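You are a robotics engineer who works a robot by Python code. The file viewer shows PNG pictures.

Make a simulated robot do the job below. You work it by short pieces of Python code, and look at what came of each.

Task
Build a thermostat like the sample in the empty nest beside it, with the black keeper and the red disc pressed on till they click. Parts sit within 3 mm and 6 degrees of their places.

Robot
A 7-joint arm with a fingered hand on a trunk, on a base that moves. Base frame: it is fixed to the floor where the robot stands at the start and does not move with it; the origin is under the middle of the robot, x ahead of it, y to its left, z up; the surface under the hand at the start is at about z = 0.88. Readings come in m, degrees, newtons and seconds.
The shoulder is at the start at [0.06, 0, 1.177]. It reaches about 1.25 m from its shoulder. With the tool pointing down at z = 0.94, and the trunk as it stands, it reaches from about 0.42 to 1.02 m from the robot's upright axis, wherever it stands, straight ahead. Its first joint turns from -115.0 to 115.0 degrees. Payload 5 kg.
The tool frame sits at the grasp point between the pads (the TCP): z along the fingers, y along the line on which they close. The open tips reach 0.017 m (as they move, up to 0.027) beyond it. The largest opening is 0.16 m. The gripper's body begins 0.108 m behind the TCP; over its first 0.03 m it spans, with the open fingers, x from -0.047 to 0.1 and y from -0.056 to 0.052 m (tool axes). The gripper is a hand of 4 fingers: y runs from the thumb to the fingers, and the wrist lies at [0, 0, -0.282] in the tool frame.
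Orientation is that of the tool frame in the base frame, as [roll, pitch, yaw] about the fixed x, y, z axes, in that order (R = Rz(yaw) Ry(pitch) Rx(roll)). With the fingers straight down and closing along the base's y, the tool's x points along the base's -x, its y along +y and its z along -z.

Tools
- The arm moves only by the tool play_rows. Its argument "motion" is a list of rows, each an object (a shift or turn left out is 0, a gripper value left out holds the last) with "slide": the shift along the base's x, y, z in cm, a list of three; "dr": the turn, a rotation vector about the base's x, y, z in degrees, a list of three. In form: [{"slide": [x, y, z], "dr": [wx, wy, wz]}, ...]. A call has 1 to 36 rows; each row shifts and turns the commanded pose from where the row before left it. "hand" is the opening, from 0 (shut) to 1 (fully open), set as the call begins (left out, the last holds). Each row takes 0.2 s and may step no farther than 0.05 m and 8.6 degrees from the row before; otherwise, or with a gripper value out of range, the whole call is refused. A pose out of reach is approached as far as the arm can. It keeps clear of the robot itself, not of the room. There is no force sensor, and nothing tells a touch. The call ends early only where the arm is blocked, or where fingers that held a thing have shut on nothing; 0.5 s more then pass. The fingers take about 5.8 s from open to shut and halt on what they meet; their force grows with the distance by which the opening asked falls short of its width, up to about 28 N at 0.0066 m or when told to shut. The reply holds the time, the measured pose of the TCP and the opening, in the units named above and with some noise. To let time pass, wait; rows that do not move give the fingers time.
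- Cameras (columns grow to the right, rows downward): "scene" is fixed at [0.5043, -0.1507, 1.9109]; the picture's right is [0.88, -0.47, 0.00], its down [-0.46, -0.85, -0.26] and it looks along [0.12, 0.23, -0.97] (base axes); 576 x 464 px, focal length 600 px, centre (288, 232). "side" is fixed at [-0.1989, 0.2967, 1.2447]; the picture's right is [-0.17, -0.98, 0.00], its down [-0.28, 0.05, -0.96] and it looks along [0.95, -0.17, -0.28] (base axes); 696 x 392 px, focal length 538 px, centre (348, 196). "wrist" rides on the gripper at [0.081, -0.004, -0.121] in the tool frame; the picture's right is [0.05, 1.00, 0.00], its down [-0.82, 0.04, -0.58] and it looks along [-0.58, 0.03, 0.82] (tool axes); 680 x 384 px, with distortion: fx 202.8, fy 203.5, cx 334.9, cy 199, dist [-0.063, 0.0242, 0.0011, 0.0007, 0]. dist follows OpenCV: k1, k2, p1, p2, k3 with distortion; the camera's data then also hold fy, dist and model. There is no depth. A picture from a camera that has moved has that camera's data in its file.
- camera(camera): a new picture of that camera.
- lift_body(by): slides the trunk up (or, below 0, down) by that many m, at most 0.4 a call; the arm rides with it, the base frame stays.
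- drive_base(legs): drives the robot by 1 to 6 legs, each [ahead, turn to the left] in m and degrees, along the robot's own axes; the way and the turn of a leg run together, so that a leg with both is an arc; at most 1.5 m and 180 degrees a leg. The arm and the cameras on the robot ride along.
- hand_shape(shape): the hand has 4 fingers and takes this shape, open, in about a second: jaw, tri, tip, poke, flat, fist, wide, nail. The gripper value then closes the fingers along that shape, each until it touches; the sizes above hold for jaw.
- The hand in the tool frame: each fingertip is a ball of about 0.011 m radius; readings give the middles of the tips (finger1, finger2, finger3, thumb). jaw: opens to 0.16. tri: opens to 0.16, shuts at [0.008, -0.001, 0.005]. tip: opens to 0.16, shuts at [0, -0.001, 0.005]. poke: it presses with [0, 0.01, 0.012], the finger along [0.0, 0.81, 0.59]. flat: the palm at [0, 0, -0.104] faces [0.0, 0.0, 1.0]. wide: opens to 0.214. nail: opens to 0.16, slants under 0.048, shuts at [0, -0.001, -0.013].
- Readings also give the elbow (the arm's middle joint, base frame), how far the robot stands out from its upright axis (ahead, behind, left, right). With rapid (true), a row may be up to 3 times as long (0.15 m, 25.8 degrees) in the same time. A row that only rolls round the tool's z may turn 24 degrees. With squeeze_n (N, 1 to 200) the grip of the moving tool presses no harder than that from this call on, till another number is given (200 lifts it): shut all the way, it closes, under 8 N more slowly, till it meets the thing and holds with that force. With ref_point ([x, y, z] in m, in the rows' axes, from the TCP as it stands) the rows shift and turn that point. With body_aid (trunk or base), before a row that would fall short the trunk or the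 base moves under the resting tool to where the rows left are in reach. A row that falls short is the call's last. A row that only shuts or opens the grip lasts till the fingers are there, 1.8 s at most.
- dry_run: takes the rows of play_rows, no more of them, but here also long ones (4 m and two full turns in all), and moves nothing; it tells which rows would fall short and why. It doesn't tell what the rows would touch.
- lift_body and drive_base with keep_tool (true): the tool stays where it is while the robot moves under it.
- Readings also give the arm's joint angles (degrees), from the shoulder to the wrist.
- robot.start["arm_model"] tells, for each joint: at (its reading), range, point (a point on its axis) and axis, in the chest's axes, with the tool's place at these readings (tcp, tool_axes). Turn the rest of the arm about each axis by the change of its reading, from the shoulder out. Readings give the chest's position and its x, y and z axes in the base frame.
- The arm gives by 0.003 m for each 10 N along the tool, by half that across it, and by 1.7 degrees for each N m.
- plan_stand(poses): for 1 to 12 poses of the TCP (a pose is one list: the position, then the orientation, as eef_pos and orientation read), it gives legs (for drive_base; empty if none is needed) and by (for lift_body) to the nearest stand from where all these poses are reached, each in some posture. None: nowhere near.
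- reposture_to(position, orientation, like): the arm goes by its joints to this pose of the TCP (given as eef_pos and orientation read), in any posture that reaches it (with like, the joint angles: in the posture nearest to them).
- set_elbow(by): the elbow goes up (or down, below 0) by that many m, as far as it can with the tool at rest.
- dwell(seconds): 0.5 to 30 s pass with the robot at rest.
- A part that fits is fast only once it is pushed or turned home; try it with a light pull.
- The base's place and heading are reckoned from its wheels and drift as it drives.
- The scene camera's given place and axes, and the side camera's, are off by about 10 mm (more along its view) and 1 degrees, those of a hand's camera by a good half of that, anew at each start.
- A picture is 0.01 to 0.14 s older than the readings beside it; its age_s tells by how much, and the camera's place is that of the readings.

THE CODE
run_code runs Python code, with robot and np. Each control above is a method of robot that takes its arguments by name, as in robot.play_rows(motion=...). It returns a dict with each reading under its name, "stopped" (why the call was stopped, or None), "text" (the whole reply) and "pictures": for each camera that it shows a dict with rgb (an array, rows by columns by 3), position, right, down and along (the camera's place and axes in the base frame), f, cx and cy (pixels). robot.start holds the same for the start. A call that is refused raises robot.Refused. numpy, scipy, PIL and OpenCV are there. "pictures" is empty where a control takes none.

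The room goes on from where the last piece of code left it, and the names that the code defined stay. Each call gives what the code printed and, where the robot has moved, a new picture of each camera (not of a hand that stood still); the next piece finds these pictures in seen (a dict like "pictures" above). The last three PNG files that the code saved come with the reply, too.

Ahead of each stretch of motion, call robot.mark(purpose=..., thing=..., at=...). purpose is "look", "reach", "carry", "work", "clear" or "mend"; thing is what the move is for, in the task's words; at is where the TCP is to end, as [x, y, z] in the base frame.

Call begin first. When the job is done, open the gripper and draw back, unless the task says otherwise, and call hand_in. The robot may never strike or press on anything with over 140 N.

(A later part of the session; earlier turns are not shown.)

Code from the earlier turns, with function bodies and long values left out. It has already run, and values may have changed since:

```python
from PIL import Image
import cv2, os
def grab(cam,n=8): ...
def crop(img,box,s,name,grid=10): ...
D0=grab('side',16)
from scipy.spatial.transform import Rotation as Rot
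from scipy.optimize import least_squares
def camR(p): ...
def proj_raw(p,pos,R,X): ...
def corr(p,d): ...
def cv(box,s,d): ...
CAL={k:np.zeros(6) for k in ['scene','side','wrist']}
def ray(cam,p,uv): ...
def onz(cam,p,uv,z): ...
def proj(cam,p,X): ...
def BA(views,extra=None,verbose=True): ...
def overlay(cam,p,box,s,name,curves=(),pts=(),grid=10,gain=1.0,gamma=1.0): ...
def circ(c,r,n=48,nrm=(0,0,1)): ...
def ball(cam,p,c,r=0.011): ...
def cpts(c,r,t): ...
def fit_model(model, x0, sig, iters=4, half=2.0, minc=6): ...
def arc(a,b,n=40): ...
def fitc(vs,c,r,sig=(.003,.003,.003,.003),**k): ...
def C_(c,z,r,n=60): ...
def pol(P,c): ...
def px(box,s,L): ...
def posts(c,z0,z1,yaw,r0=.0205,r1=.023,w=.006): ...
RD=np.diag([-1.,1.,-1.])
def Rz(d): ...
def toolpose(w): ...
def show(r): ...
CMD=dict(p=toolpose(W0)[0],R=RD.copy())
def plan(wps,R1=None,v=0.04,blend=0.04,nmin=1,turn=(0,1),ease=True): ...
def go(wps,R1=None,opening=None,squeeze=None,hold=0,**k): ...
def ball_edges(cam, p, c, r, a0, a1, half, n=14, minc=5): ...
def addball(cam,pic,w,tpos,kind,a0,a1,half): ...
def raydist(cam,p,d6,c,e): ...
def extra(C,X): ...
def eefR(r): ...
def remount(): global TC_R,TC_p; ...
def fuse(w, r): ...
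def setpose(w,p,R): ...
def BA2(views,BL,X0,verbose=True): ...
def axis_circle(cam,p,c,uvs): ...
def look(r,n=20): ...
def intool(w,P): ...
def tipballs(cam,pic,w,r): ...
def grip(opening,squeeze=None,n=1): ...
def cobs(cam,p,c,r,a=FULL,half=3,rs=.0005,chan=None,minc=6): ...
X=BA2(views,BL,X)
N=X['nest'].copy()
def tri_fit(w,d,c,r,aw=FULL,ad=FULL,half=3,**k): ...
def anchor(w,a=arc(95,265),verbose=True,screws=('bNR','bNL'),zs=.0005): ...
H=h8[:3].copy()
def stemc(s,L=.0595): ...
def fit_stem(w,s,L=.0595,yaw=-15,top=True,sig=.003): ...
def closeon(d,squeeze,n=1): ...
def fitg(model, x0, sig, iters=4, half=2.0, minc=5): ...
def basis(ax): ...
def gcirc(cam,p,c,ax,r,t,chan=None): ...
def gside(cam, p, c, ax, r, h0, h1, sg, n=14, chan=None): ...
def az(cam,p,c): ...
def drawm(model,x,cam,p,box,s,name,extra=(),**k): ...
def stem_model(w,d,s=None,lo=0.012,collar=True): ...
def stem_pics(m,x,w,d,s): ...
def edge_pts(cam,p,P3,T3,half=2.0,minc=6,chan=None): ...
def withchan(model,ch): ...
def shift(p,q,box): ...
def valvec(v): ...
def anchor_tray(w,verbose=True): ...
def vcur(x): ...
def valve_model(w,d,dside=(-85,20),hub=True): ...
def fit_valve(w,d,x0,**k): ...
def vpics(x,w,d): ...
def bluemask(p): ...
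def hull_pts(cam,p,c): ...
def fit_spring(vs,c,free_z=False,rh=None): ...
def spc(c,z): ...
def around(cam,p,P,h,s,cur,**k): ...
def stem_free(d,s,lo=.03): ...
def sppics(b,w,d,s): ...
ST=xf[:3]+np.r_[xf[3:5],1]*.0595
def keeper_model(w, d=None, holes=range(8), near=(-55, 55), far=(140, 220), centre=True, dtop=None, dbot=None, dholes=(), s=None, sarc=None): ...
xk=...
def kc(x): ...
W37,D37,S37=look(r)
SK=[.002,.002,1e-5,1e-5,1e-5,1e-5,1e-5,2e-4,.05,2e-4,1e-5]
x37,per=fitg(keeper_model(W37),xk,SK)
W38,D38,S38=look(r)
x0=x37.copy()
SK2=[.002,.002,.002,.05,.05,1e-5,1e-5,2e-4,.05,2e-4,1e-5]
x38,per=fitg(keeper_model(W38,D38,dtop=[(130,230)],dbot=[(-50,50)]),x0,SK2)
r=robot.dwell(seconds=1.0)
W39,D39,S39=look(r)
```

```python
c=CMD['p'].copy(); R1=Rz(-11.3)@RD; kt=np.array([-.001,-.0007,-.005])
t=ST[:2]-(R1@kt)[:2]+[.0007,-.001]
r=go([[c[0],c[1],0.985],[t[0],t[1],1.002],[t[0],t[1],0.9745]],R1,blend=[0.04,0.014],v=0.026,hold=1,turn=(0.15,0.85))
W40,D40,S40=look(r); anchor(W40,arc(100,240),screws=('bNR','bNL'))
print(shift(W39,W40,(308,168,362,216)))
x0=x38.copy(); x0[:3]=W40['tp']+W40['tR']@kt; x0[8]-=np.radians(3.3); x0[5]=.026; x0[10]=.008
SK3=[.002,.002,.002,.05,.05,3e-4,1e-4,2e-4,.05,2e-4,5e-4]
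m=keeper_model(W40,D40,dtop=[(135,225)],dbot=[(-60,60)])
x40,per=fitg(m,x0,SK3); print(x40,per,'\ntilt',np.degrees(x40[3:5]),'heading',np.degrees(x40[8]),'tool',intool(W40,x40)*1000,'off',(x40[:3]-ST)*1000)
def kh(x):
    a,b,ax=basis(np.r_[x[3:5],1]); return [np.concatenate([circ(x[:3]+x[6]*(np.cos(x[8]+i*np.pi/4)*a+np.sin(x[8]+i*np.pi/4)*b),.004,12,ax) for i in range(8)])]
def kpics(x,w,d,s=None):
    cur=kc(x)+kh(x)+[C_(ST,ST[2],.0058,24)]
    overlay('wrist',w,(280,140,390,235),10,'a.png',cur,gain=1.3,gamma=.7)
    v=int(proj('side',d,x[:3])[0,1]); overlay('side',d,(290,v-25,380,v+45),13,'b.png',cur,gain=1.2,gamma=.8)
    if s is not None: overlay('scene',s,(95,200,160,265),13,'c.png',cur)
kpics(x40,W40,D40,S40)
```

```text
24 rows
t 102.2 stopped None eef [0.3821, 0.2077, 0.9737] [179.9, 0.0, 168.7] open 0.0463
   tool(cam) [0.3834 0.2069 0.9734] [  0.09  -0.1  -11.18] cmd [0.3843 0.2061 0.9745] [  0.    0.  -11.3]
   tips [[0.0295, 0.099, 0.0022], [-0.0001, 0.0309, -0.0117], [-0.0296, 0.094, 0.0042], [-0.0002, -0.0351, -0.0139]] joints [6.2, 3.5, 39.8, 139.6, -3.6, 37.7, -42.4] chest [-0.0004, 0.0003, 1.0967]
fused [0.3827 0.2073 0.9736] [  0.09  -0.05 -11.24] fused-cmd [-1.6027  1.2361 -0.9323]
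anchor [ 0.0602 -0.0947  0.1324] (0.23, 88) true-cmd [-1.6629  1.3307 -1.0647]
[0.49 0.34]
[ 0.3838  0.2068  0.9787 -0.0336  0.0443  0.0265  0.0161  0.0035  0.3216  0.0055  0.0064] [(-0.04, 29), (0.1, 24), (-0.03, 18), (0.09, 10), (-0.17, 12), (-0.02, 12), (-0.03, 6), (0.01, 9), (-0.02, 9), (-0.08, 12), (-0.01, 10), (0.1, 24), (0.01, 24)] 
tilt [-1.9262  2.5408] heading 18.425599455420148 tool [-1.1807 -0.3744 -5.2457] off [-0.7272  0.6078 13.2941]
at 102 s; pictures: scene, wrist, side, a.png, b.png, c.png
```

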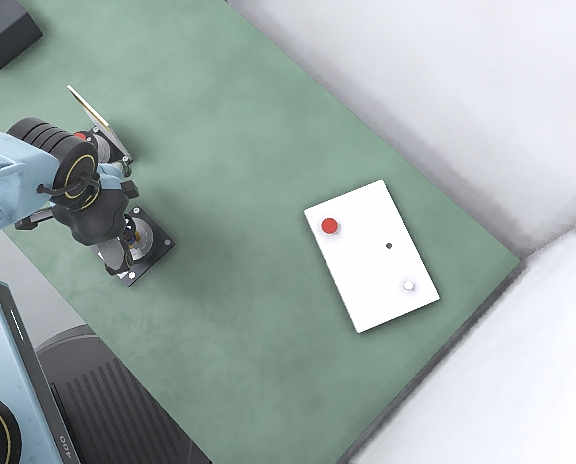

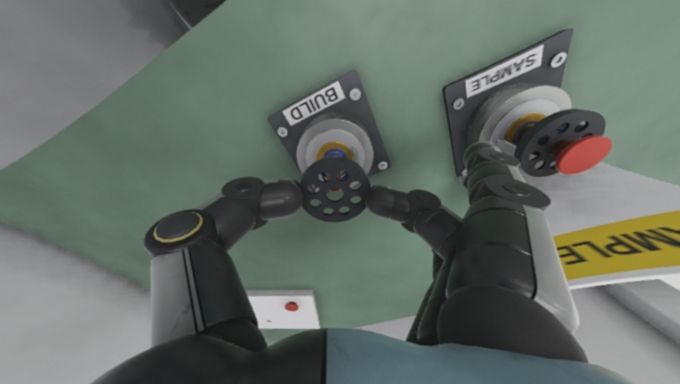

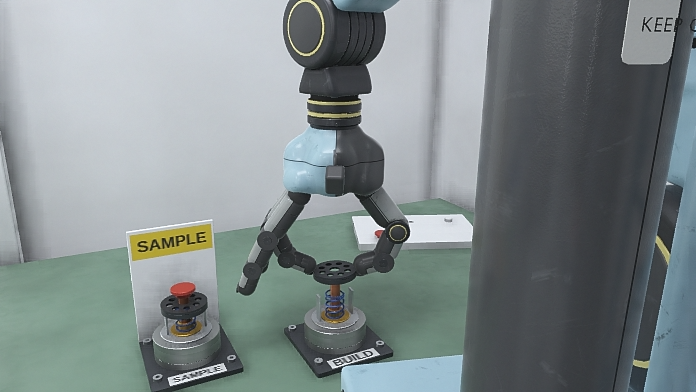

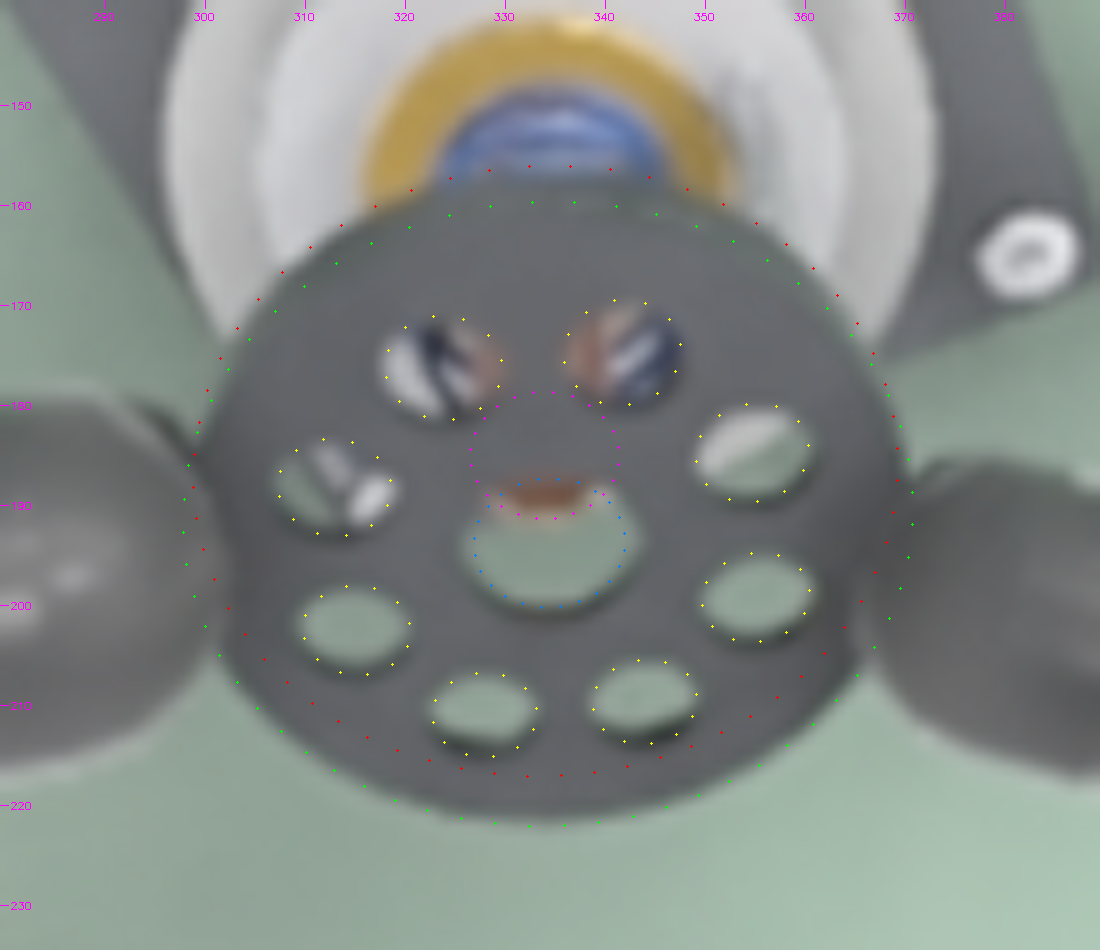

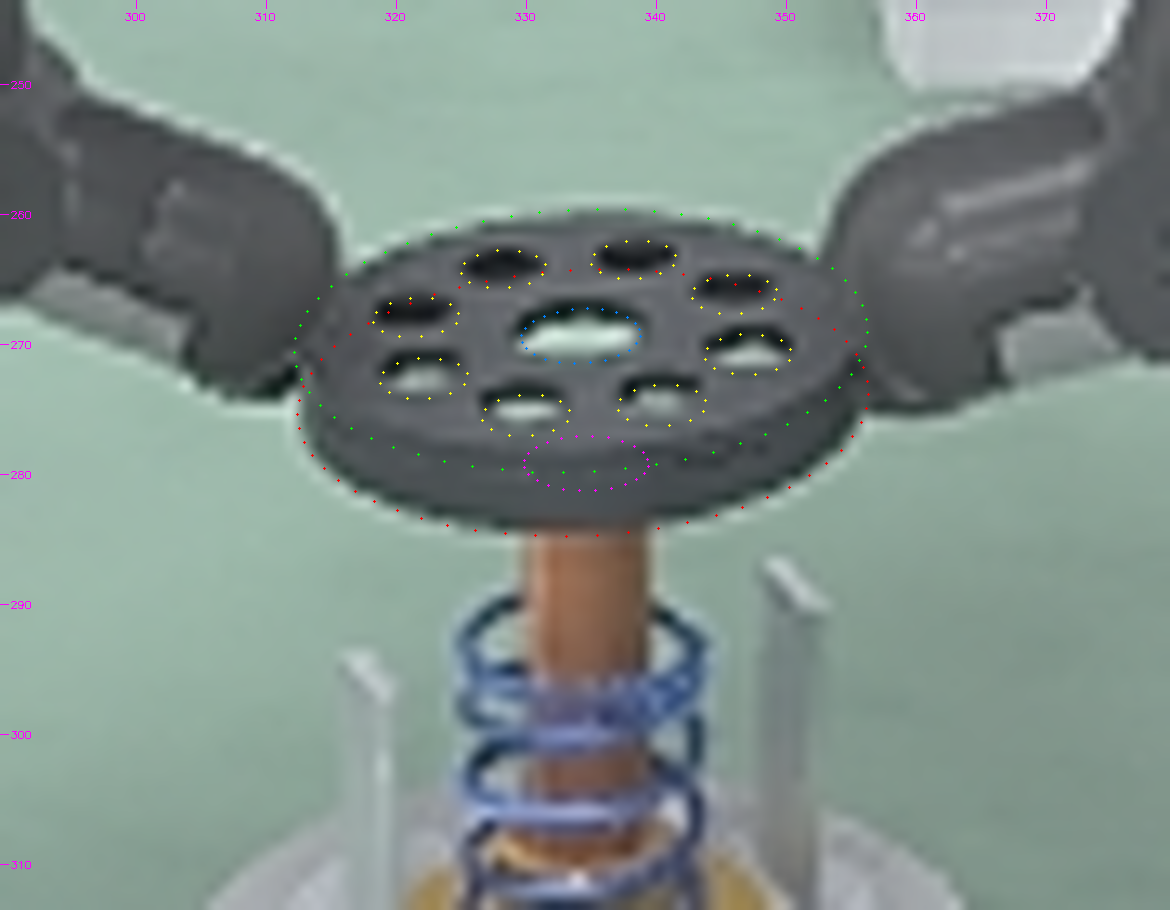

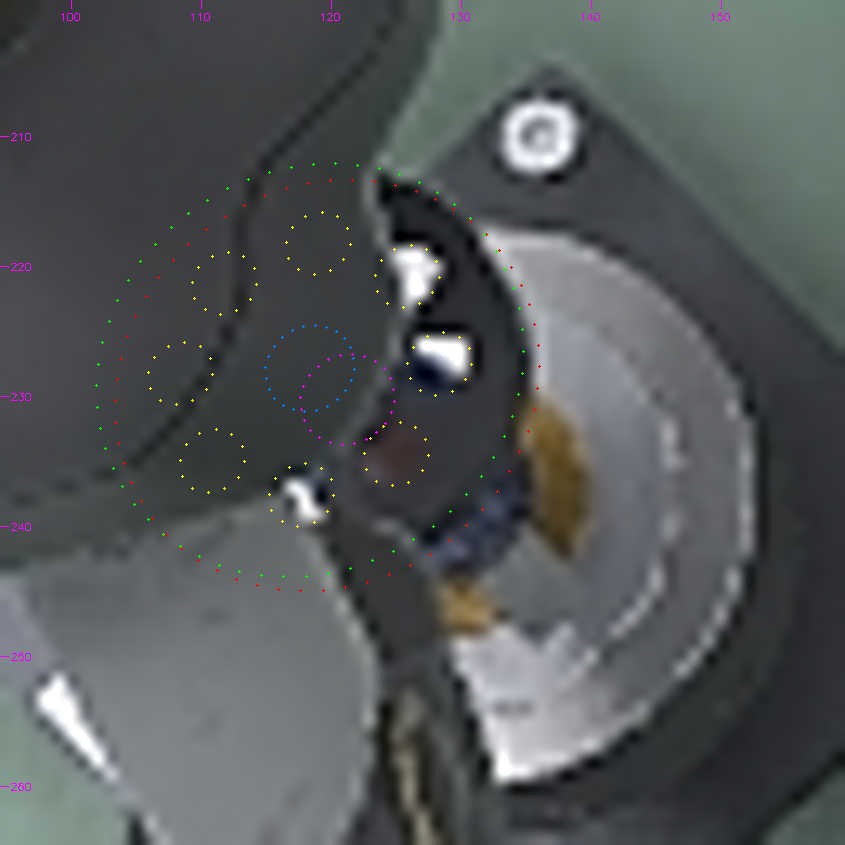

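```python
hs=px((290,244),13,[(502,265),(414,312),(422,372),(524,408),(659,397),(748,346),(733,287),(633,255),(583,329)])
hw=px((280,140),10,[(645,705),(758,602),(753,455),(625,355),(440,368),(332,490),(354,632),(484,716),(549,550)])
def holes3(x):
    a,b,ax=basis(np.r_[x[3:5],1]); return np.array([x[:3]+x[5]*(np.cos(x[6]+i*np.pi/4)*a+np.sin(x[6]+i*np.pi/4)*b) for i in range(8)]+[x[:3]])
s=least_squares(lambda x:np.r_[(proj('side',D40,holes3(x))-hs).ravel(),(proj('wrist',W40,holes3(x))-hw).ravel()],np.r_[x40[:5],.0162,x40[8]],x_scale=[.001]*3+[.02,.02,.001,.02])
xh=s.x; print(xh,'tilt',np.degrees(xh[3:5]),'head',np.degrees(xh[6]),'off',(xh[:3]-ST)*1000,s.fun.std())
KT=intool(W40,xh); KA=W40['tR'].T@basis(np.r_[xh[3:5],1])[2]; print(KT*1000)
Rc=Rot.from_rotvec([xh[4],-xh[3],np.radians(17.4)-xh[6]]).as_matrix()
hole=W40['tp']+Rc@W40['tR']@(KT-KA*.002)
off=hole-ST; print(off*1000)
r=go([CMD['p']+[-off[0]-.0005,-off[1],-(off[2]-.0018)]],Rc@CMD['R'],v=0.0035,hold=1)
W41,D41,S41=look(r); anchor(W41,arc(110,230),screws=('bNR','bNL'))
def knext(wa,xa,w,d):
    x0=xa.copy(); x0[:3]=w['tp']+w['tR']@intool(wa,xa); ax=w['tR']@wa['tR'].T@np.r_[xa[3:5],1]; x0[3:5]=ax[:2]/ax[2]
    x,per=fitg(keeper_model(w,d,dtop=[(135,225)],dbot=[(-60,60)]),x0,[.002,.002,.002,.05,.05,1e-5,1e-5,1e-4,.05,1e-4,1e-5])
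    print('fit tilt',np.degrees(x[3:5]),'heading',np.degrees(x[8]),'tool',intool(w,x)*1000,'top off',(x[:3]+xh[:3]-x40[:3]-ST)*1000,'rigid',(w['tp']+w['tR']@KT-ST)*1000); return x
x41=knext(W40,x40,W41,D41); kpics(x41,W41,D41)
```

```text
[ 0.3833  0.2068  0.9795 -0.0209  0.0438  0.0162  0.3186] tilt [-1.1961  2.5069] head 18.253958886828066 off [-1.1331  0.665  14.1535] 0.11982931111216745
[-0.7721 -0.3959 -6.1055]
[-1.017   0.3876 12.1082]
6 rows
t 103.9 stopped None eef [0.3833, 0.2065, 0.9632] [177.7, -1.8, 167.8] open 0.0463
   tool(cam) [0.3853 0.2078 0.9623] [  2.34   1.64 -12.27] cmd [0.3849 0.2057 0.9642] [  2.38   1.44 -12.15]
   tips [[0.0295, 0.099, 0.0022], [-0.0001, 0.0309, -0.0117], [-0.0296, 0.094, 0.0042], [-0.0002, -0.0351, -0.0139]] joints [7.5, 5.1, 39.3, 140.1, -0.6, 35.8, -45.6] chest [-0.0002, 0.0002, 1.0967]
fused [0.3843 0.2072 0.9628] [  2.41   1.6  -12.25] fused-cmd [-0.5776  1.4897 -1.4214]
anchor [0.5102 0.338  0.4791] (0.37, 87) true-cmd [-1.0878  1.1517 -1.9005]
fit tilt [-0.3766  0.1267] heading 16.69243961074239 tool [-0.9785 -0.3565 -5.5096] top off [-0.1125 -0.0977  3.2209] rigid [ 0.0971 -0.1763  2.9617]
at 104 s; pictures: scene, wrist, side, a.png, b.png
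```

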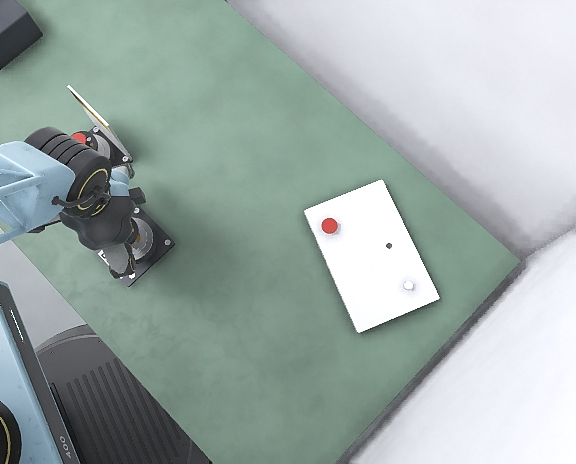

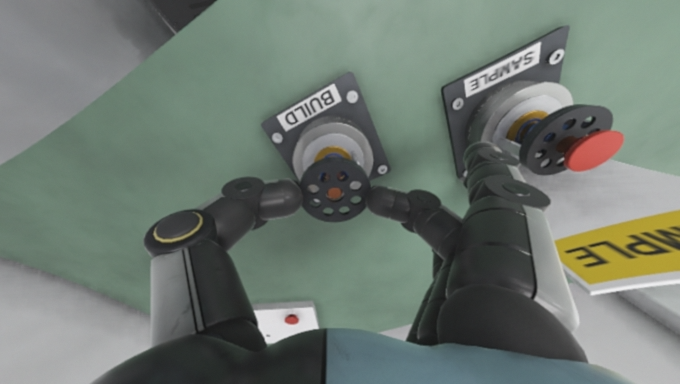

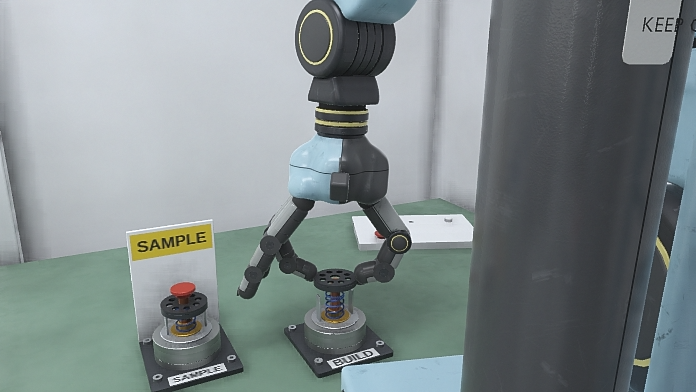

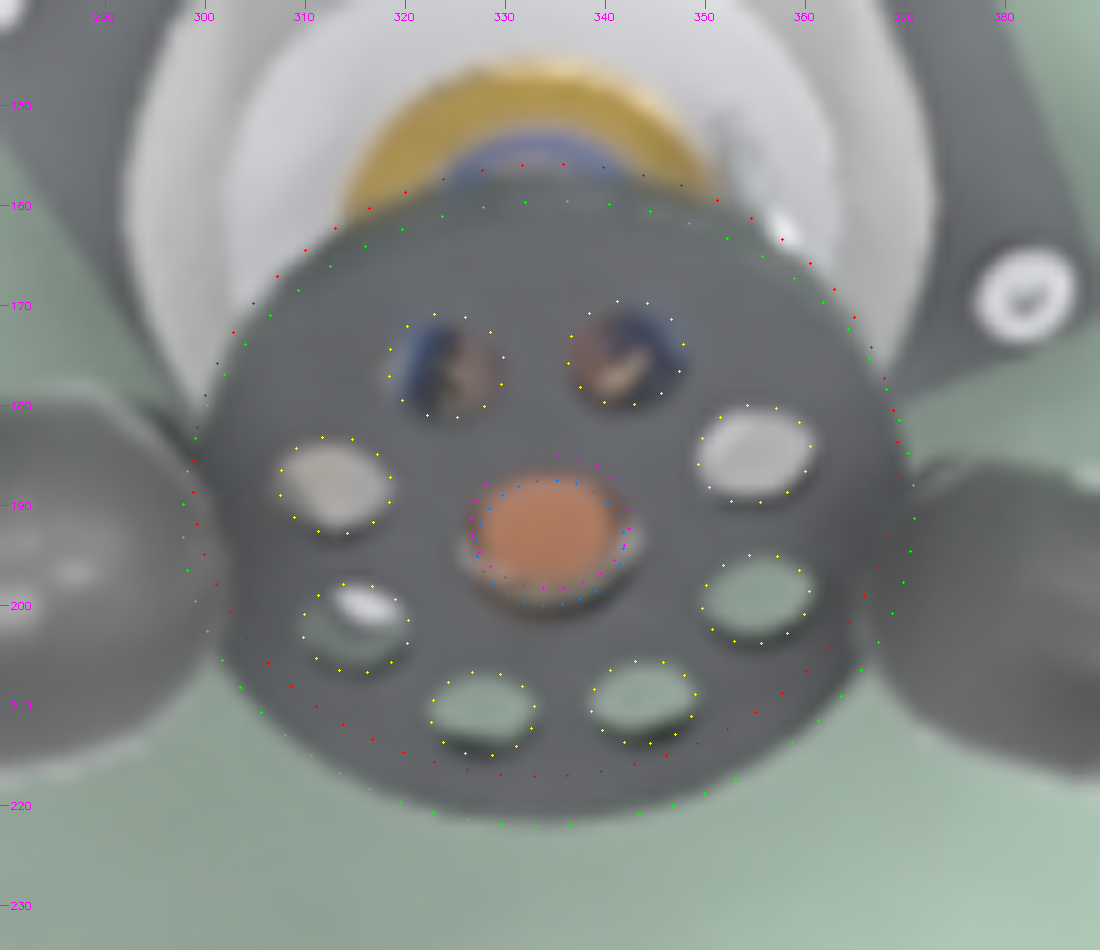

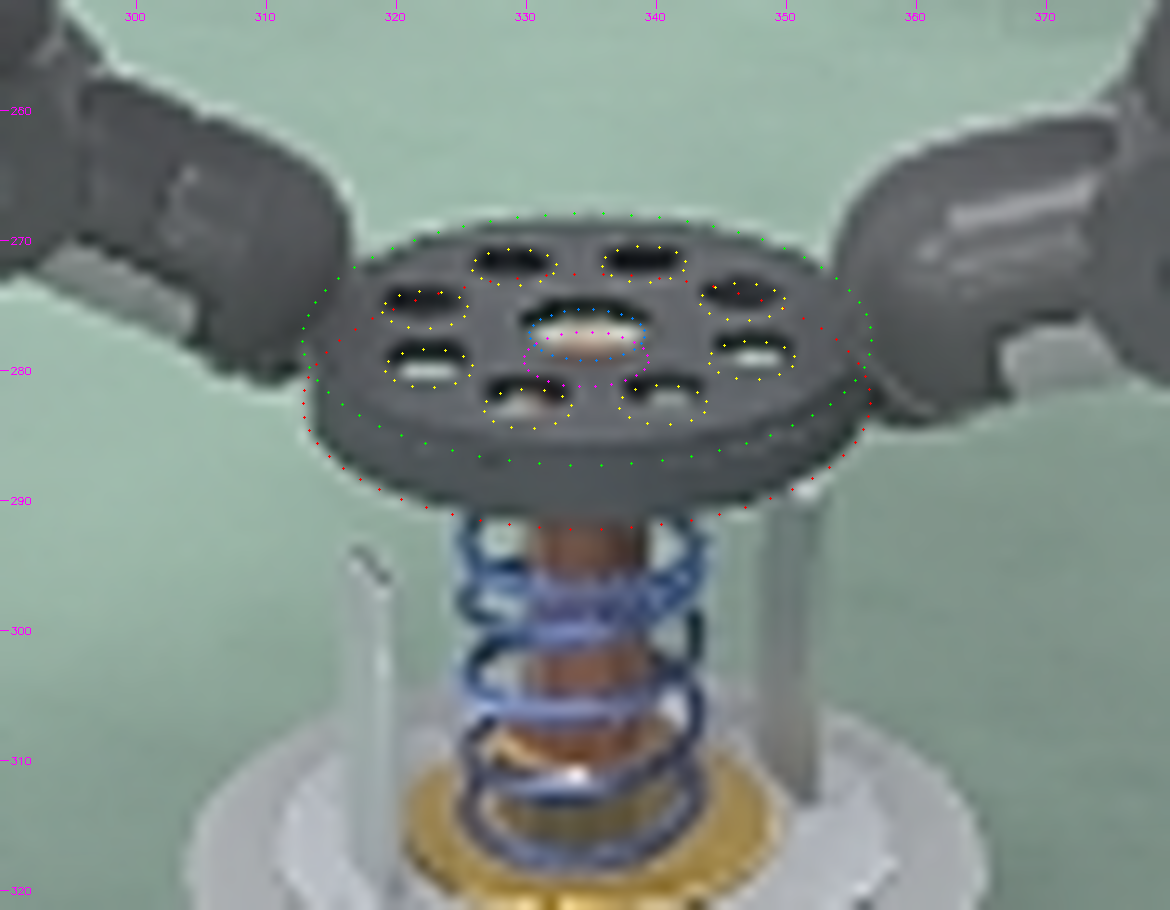

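```python
sc=np.mean([X[k] for k in ['sFL','sNL','sNR','sFR']],0)
hsm=px((140,275),11,[(352,272),(322,331),(392,369),(513,365),(618,320),(640,262)])
s=least_squares(lambda x:(proj('side',D0,holes3(np.r_[sc[0],x[0],x[1],0,0,.0162,x[2]])[1:7])-hsm).ravel(),[sc[1],.951,.3],x_scale=[.001,.001,.02])
print('sample keeper top',s.x,np.degrees(s.x[2]),sc,'above nest',s.x[1]-N[2]); KHOME=s.x[1]
r=go([CMD['p']+[.0002,0,-.0135]],v=0.0025,hold=0)
W42,D42,S42=look(r); anchor(W42,arc(120,220),screws=('bNR','bNL'))
x42=knext(W41,x41,W42,D42); kpics(x42,W42,D42); print(shift(W41,W42,(308,205,362,226)),(KHOME-ST[2])*1000)
```

```text
sample keeper top [0.3835 0.9513 0.3003] 17.20747862314053 [0.3826 0.3835 0.8896] above nest 0.03834687375766954
9 rows
t 105.8 stopped None eef [0.3831, 0.2075, 0.9495] [177.7, -1.8, 167.8] open 0.0463
   tool(cam) [0.3838 0.2068 0.9488] [  2.46   1.64 -12.2 ] cmd [0.3851 0.2057 0.9507] [  2.38   1.44 -12.15]
   tips [[0.0295, 0.099, 0.0022], [-0.0001, 0.0309, -0.0117], [-0.0296, 0.094, 0.0042], [-0.0002, -0.0351, -0.0139]] joints [6.7, 6.8, 38.9, 140.8, -2.6, 33.7, -43.7] chest [-0.0002, 0.0003, 1.0967]
fused [0.3835 0.2071 0.9491] [  2.47   1.59 -12.22] fused-cmd [-1.5979  1.4592 -1.5636]
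anchor [ 0.5346  0.3843 -0.2199] (0.26, 84) true-cmd [-2.1324  1.0749 -1.3437]
fit tilt [-0.9581  0.3361] heading 17.232338570299 tool [-1.0396 -0.3236 -5.4529] top off [-0.8925 -0.1578 -9.7801] rigid [-0.7483 -0.2589 -9.9821]
[0.06 0.64] -14.110814931098004
at 106 s; pictures: scene, wrist, side, a.png, b.png
```

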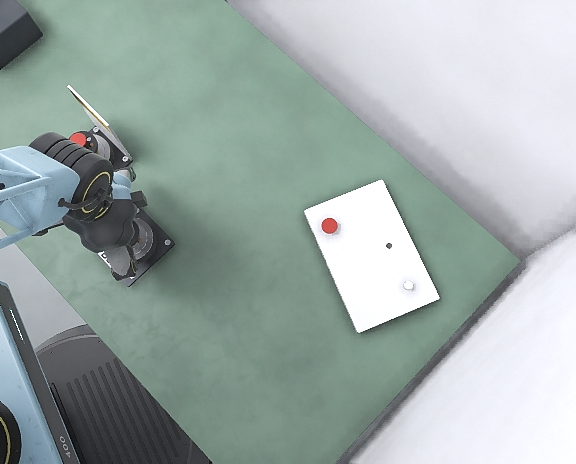

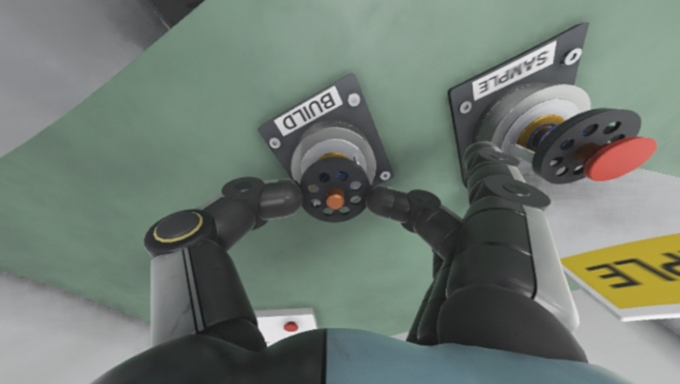

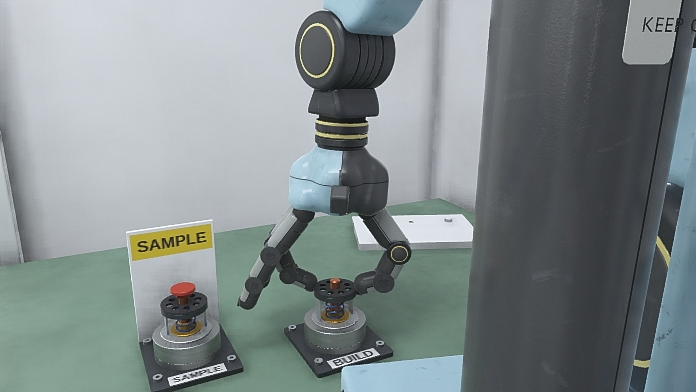

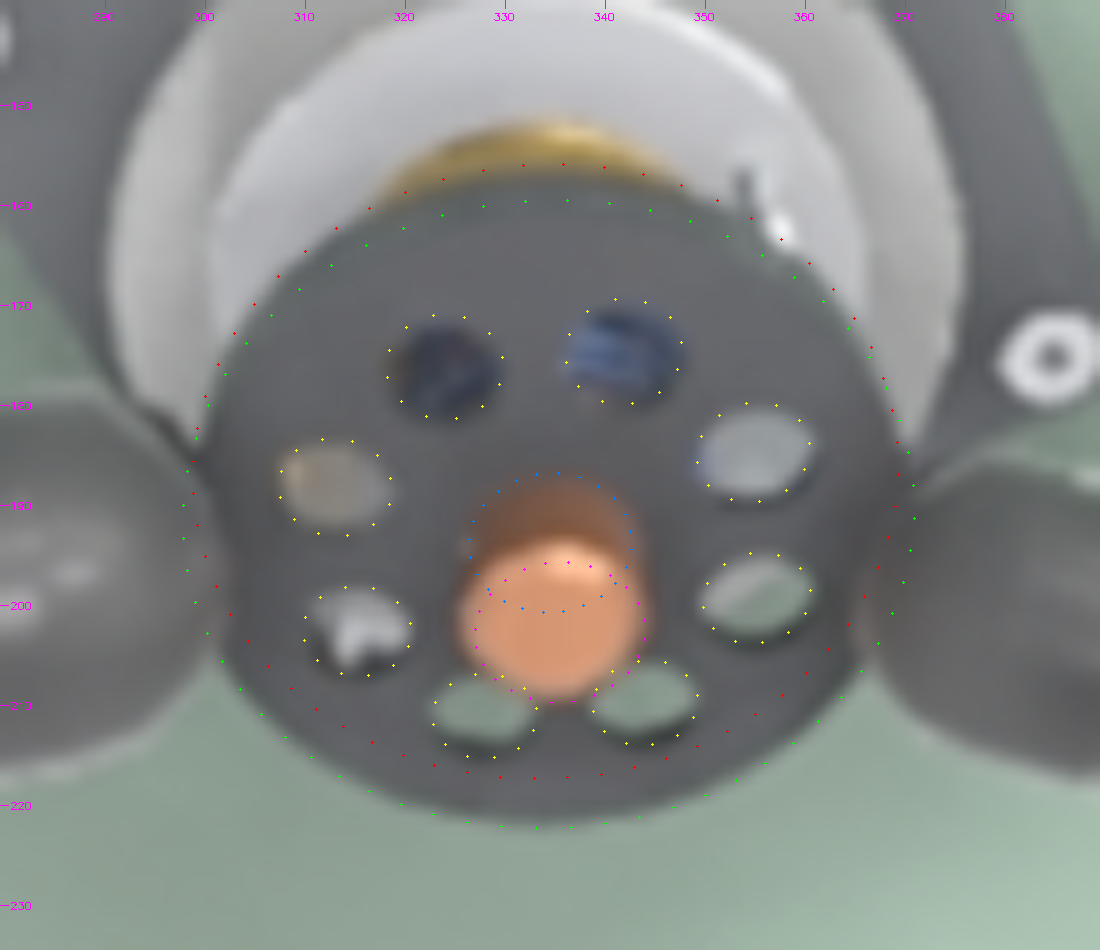

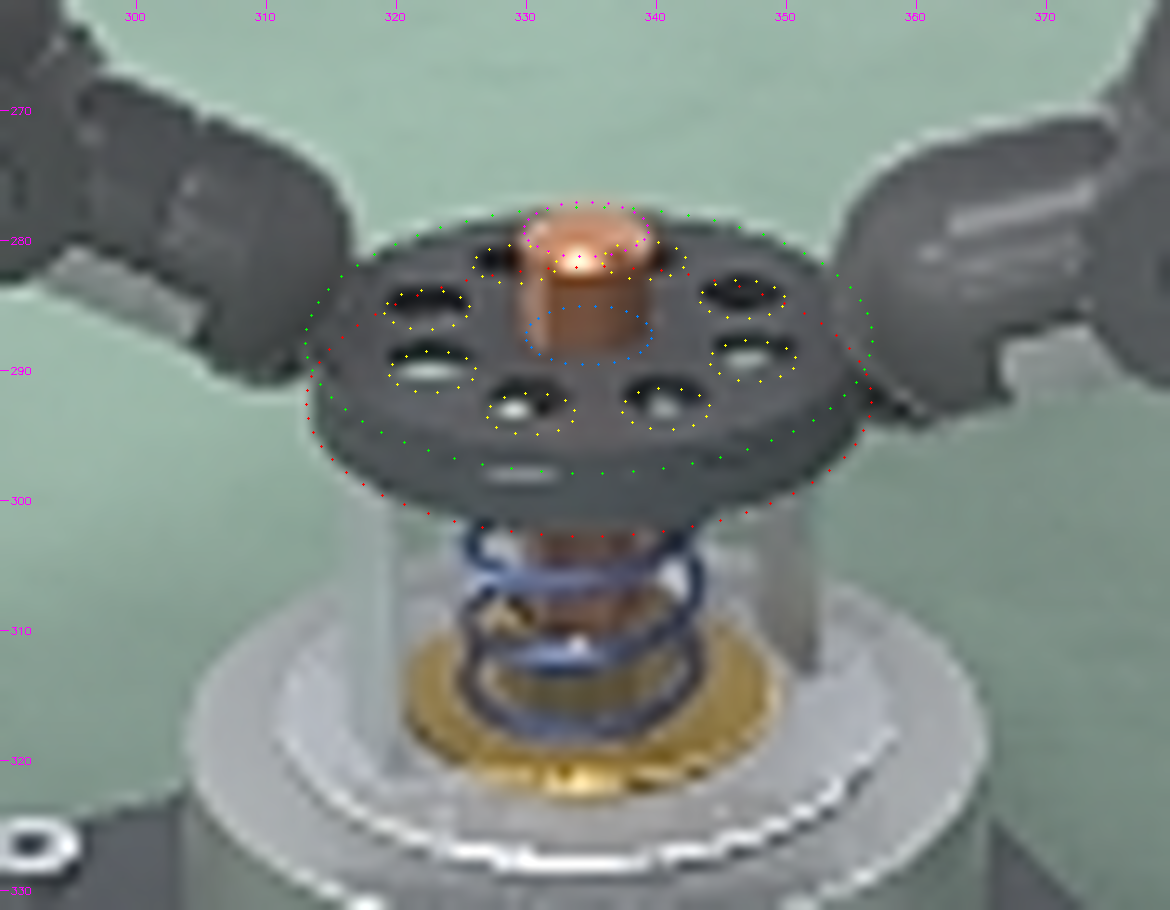

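```python
c=CMD['p'].copy()
robot.mark(purpose='work',thing='black keeper',at=[c[0],c[1],c[2]-.005])
r=go([c+[.0007,0,-.0008],c+[.0008,0,-.005]],v=0.0016,blend=.0003,hold=0)
W43,D43,S43=look(r); anchor(W43,arc(120,220),screws=('bNR','bNL'))
x43=knext(W42,x42,W43,D43); kpics(x43,W43,D43); print(shift(W42,W43,(308,212,362,226)),'side keeper',shift(D42,D43,(318,290,352,304)),'hand',shift(D42,D43,(290,150,380,210)))
```

```text
7 rows
t 107.2 stopped None eef [0.3842, 0.2063, 0.946] [177.8, -1.6, 167.8] open 0.0414
   tool(cam) [0.3842 0.2069 0.9459] [  2.36   1.53 -12.18] cmd [0.3859 0.2057 0.9457] [  2.38   1.44 -12.15]
   tips [[0.0295, 0.099, 0.0022], [0.0005, 0.0312, -0.012], [-0.0296, 0.094, 0.0042], [-0.0006, -0.0349, -0.0144]] joints [6.5, 7.4, 38.6, 140.8, -3.3, 33.2, -43.2] chest [-0.0005, 0.0002, 1.0968]
fused [0.3842 0.2066 0.946 ] [  2.36   1.44 -12.2 ] fused-cmd [-1.642   0.9097  0.259 ]
anchor [-0.3623  0.2572 -0.16  ] (0.26, 82) true-cmd [-1.2797  0.6525  0.4189]
fit tilt [-2.2673  0.2479] heading 17.373627266916763 tool [-0.894   0.5944 -4.85  ] top off [  0.7873   0.3852 -13.5762] rigid [  0.8902  -0.6681 -13.2158]
[ 1.33 -0.1 ] side keeper [0.28 3.06] hand [0.19 2.34]
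at 107 s; pictures: scene, wrist, side, a.png, b.png
```

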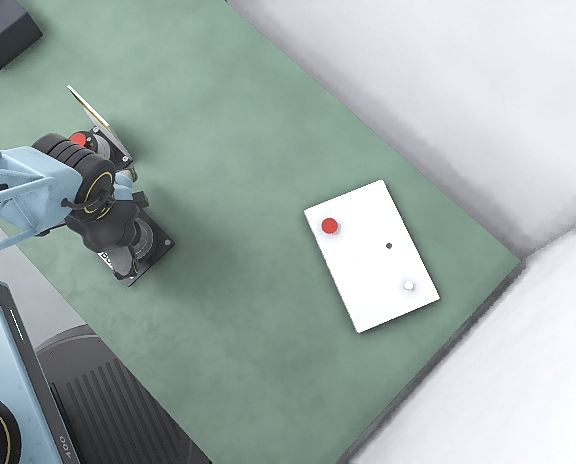

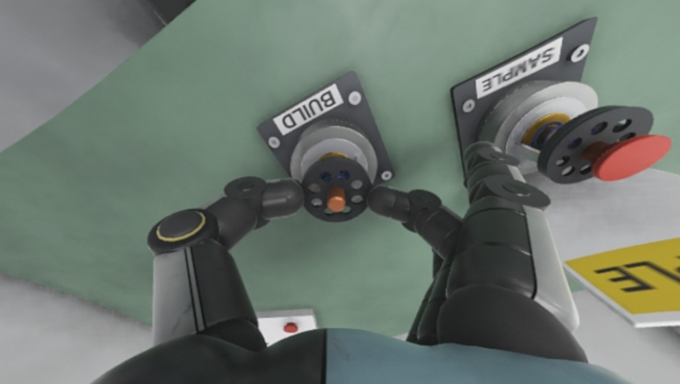

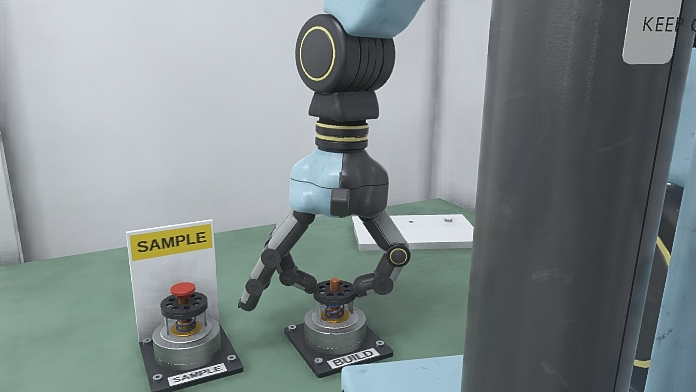

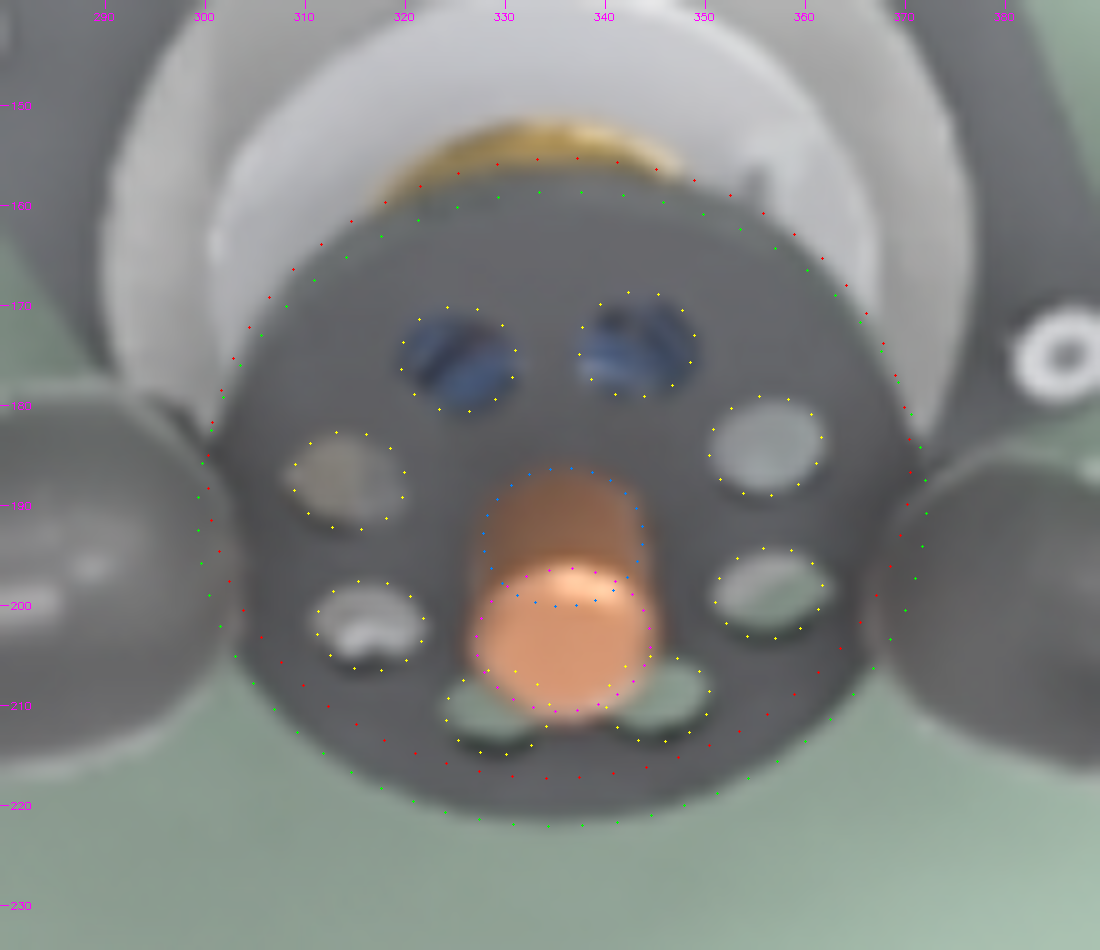

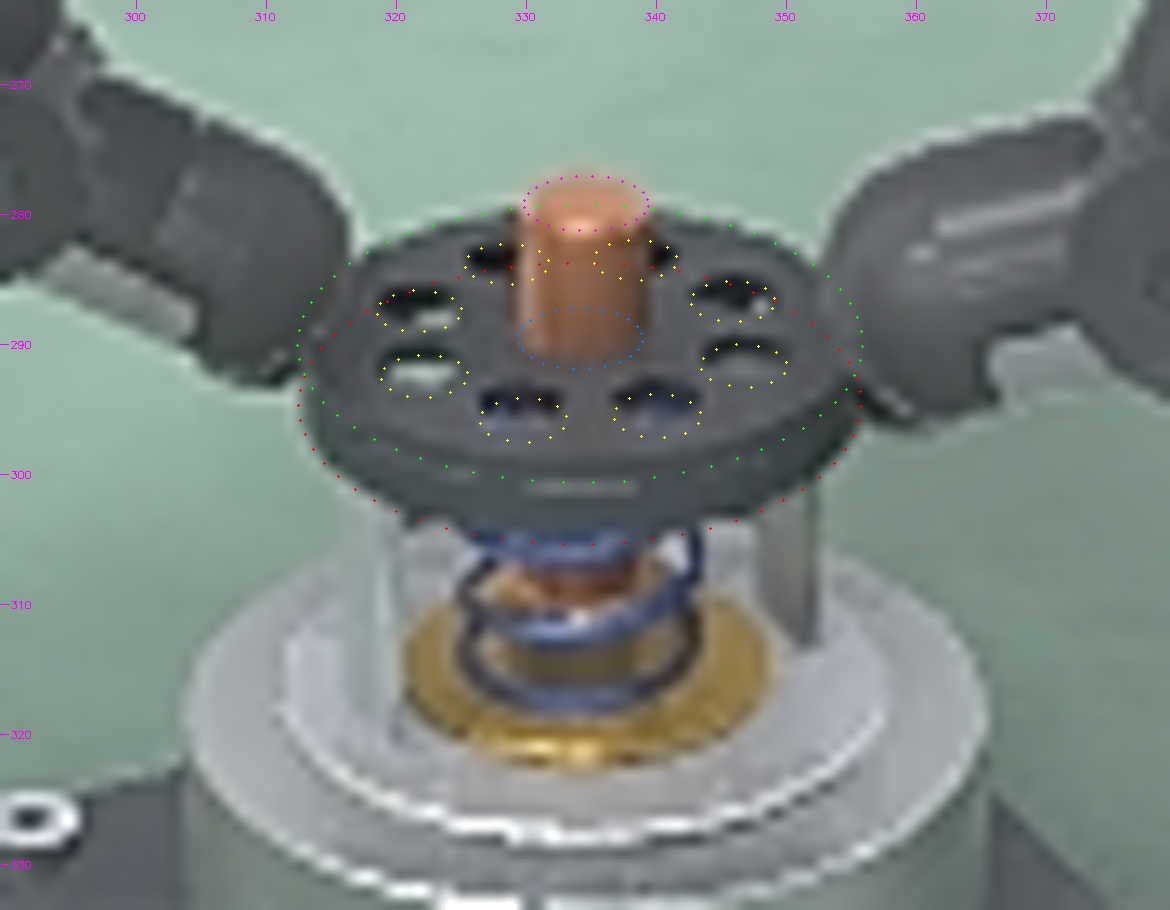

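```python
def kheight(uv,xc):
    s=least_squares(lambda x:(proj('side',D0,holes3(np.r_[xc,x[0],x[1],x[3],x[4],.0162,x[2]])[1:7])-uv).ravel(),[.2 if xc==H[0] else .38,.951,.3,0,0],x_scale=[.001,.001,.02,.02,.02])
    print('y,z',s.x[:2],'vs sample mm',(s.x[1]-KHOME)*1000,'head,tilt',np.degrees(s.x[2:]),s.fun.std())
kheight(px((290,264),13,[(420,303),(423,366),(521,405),(657,400),(741,355),(732,291)]),H[0])
kheight(hsm,sc[0])
def rect(p,c,s=9,cam='side',w=.042,z0=.895,z1=.985):
    # view of the upright plane through c that faces the camera, s px per mm
    o,_=corr(p,CAL[cam]); v=np.r_[np.array(c[:2])-o[:2],0]; v/=np.linalg.norm(v); u=np.array([v[1],-v[0],0])
    a=np.arange(-w,w,.001/s); z=np.arange(z1,z0,-.001/s); A,Z=np.meshgrid(a,z)
    P=np.r_[c[:2],0]+A.reshape(-1,1)*u+Z.reshape(-1,1)*[0,0,1]; uv=proj(cam,p,P).astype(np.float32).reshape(*A.shape,2)
    im=cv2.remap(p['rgb'],uv[...,0],uv[...,1],cv2.INTER_CUBIC); return (255*(im/255.)**.8).astype(np.uint8)
def compare(ds,name='a.png',s=6):
    im=np.hstack([rect(ds[-1],sc,s)]+[rect(d,H,s) for d in ds]).copy()
    for z in np.arange(.90,.985,.01):
        Y=int((.985-z)*1000*s); im[Y,::6]=(255,0,255); cv2.putText(im,'%.2f'%z,(2,Y-2),0,.35,(255,0,255),1)
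    Image.fromarray(im).save(name)
compare([D42,D43])
```

```text
y,z [0.2067 0.9525] vs sample mm 1.2116379042860226 head,tilt [17.1201 -0.4007  0.4836] 0.12363123171076523
y,z [0.3835 0.9514] vs sample mm 0.0785641402804016 head,tilt [16.9644 -0.836   0.4938] 0.08209467873888744
at 107 s; pictures: a.png
```

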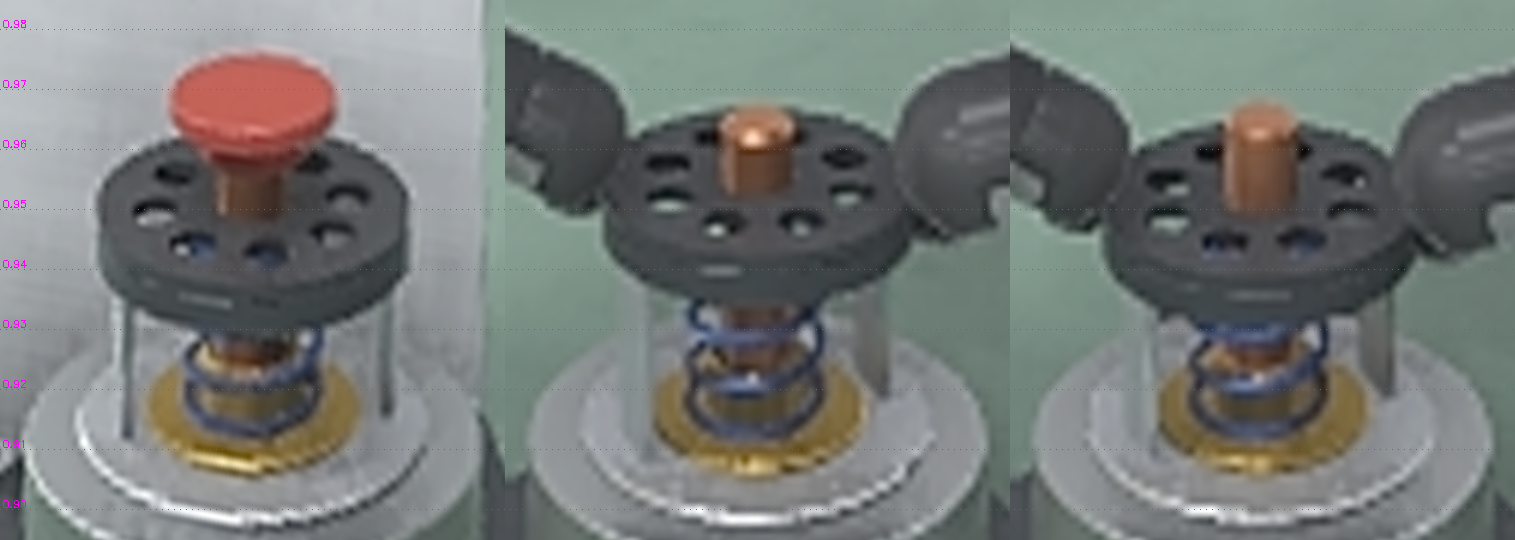

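```python
c=CMD['p'].copy()
robot.mark(purpose='work',thing='black keeper',at=[c[0],c[1],c[2]-.004])
r=go([c+[-.0002,.0002,-.004]],v=0.0016,hold=0)
W44,D44,S44=look(r); anchor(W44,arc(120,220),screws=('bNR','bNL'))
x44=knext(W43,x43,W44,D44); kpics(x44,W44,D44); print(shift(W43,W44,(308,212,362,226)),'side keeper',shift(D43,D44,(318,292,352,303)),'hand',shift(D43,D44,(290,150,380,210)))
compare([D43,D44],'c.png')
```

```text
5 rows
t 108.4 stopped None eef [0.3846, 0.2057, 0.9452] [177.8, -1.6, 167.8] open 0.0425
   tool(cam) [0.3842 0.2066 0.9449] [  2.39   1.54 -12.11] cmd [0.3857 0.2059 0.9417] [  2.38   1.44 -12.15]
   tips [[0.0295, 0.099, 0.0022], [0.0005, 0.0312, -0.012], [-0.0296, 0.094, 0.0042], [-0.0006, -0.0349, -0.0144]] joints [6.3, 7.7, 38.5, 140.8, -3.7, 32.9, -42.7] chest [-0.0008, 0.0, 1.0968]
fused [0.3844 0.2062 0.945 ] [  2.38   1.45 -12.17] fused-cmd [-1.248   0.2908  3.3501]
anchor [-0.1304 -0.2685  0.4955] (0.26, 79) true-cmd [-1.1176  0.5594  2.8546]
fit tilt [-2.3952  0.5206] heading 16.70495873013282 tool [-0.8288  0.3614 -5.5652] top off [  0.6516   0.2462 -14.4333] rigid [  0.8534  -0.5624 -14.7805]
[-0.31  0.8 ] side keeper [0.07 0.74] hand [-0.1   1.56]
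at 108 s; pictures: scene, wrist, side, a.png, b.png, c.png
```

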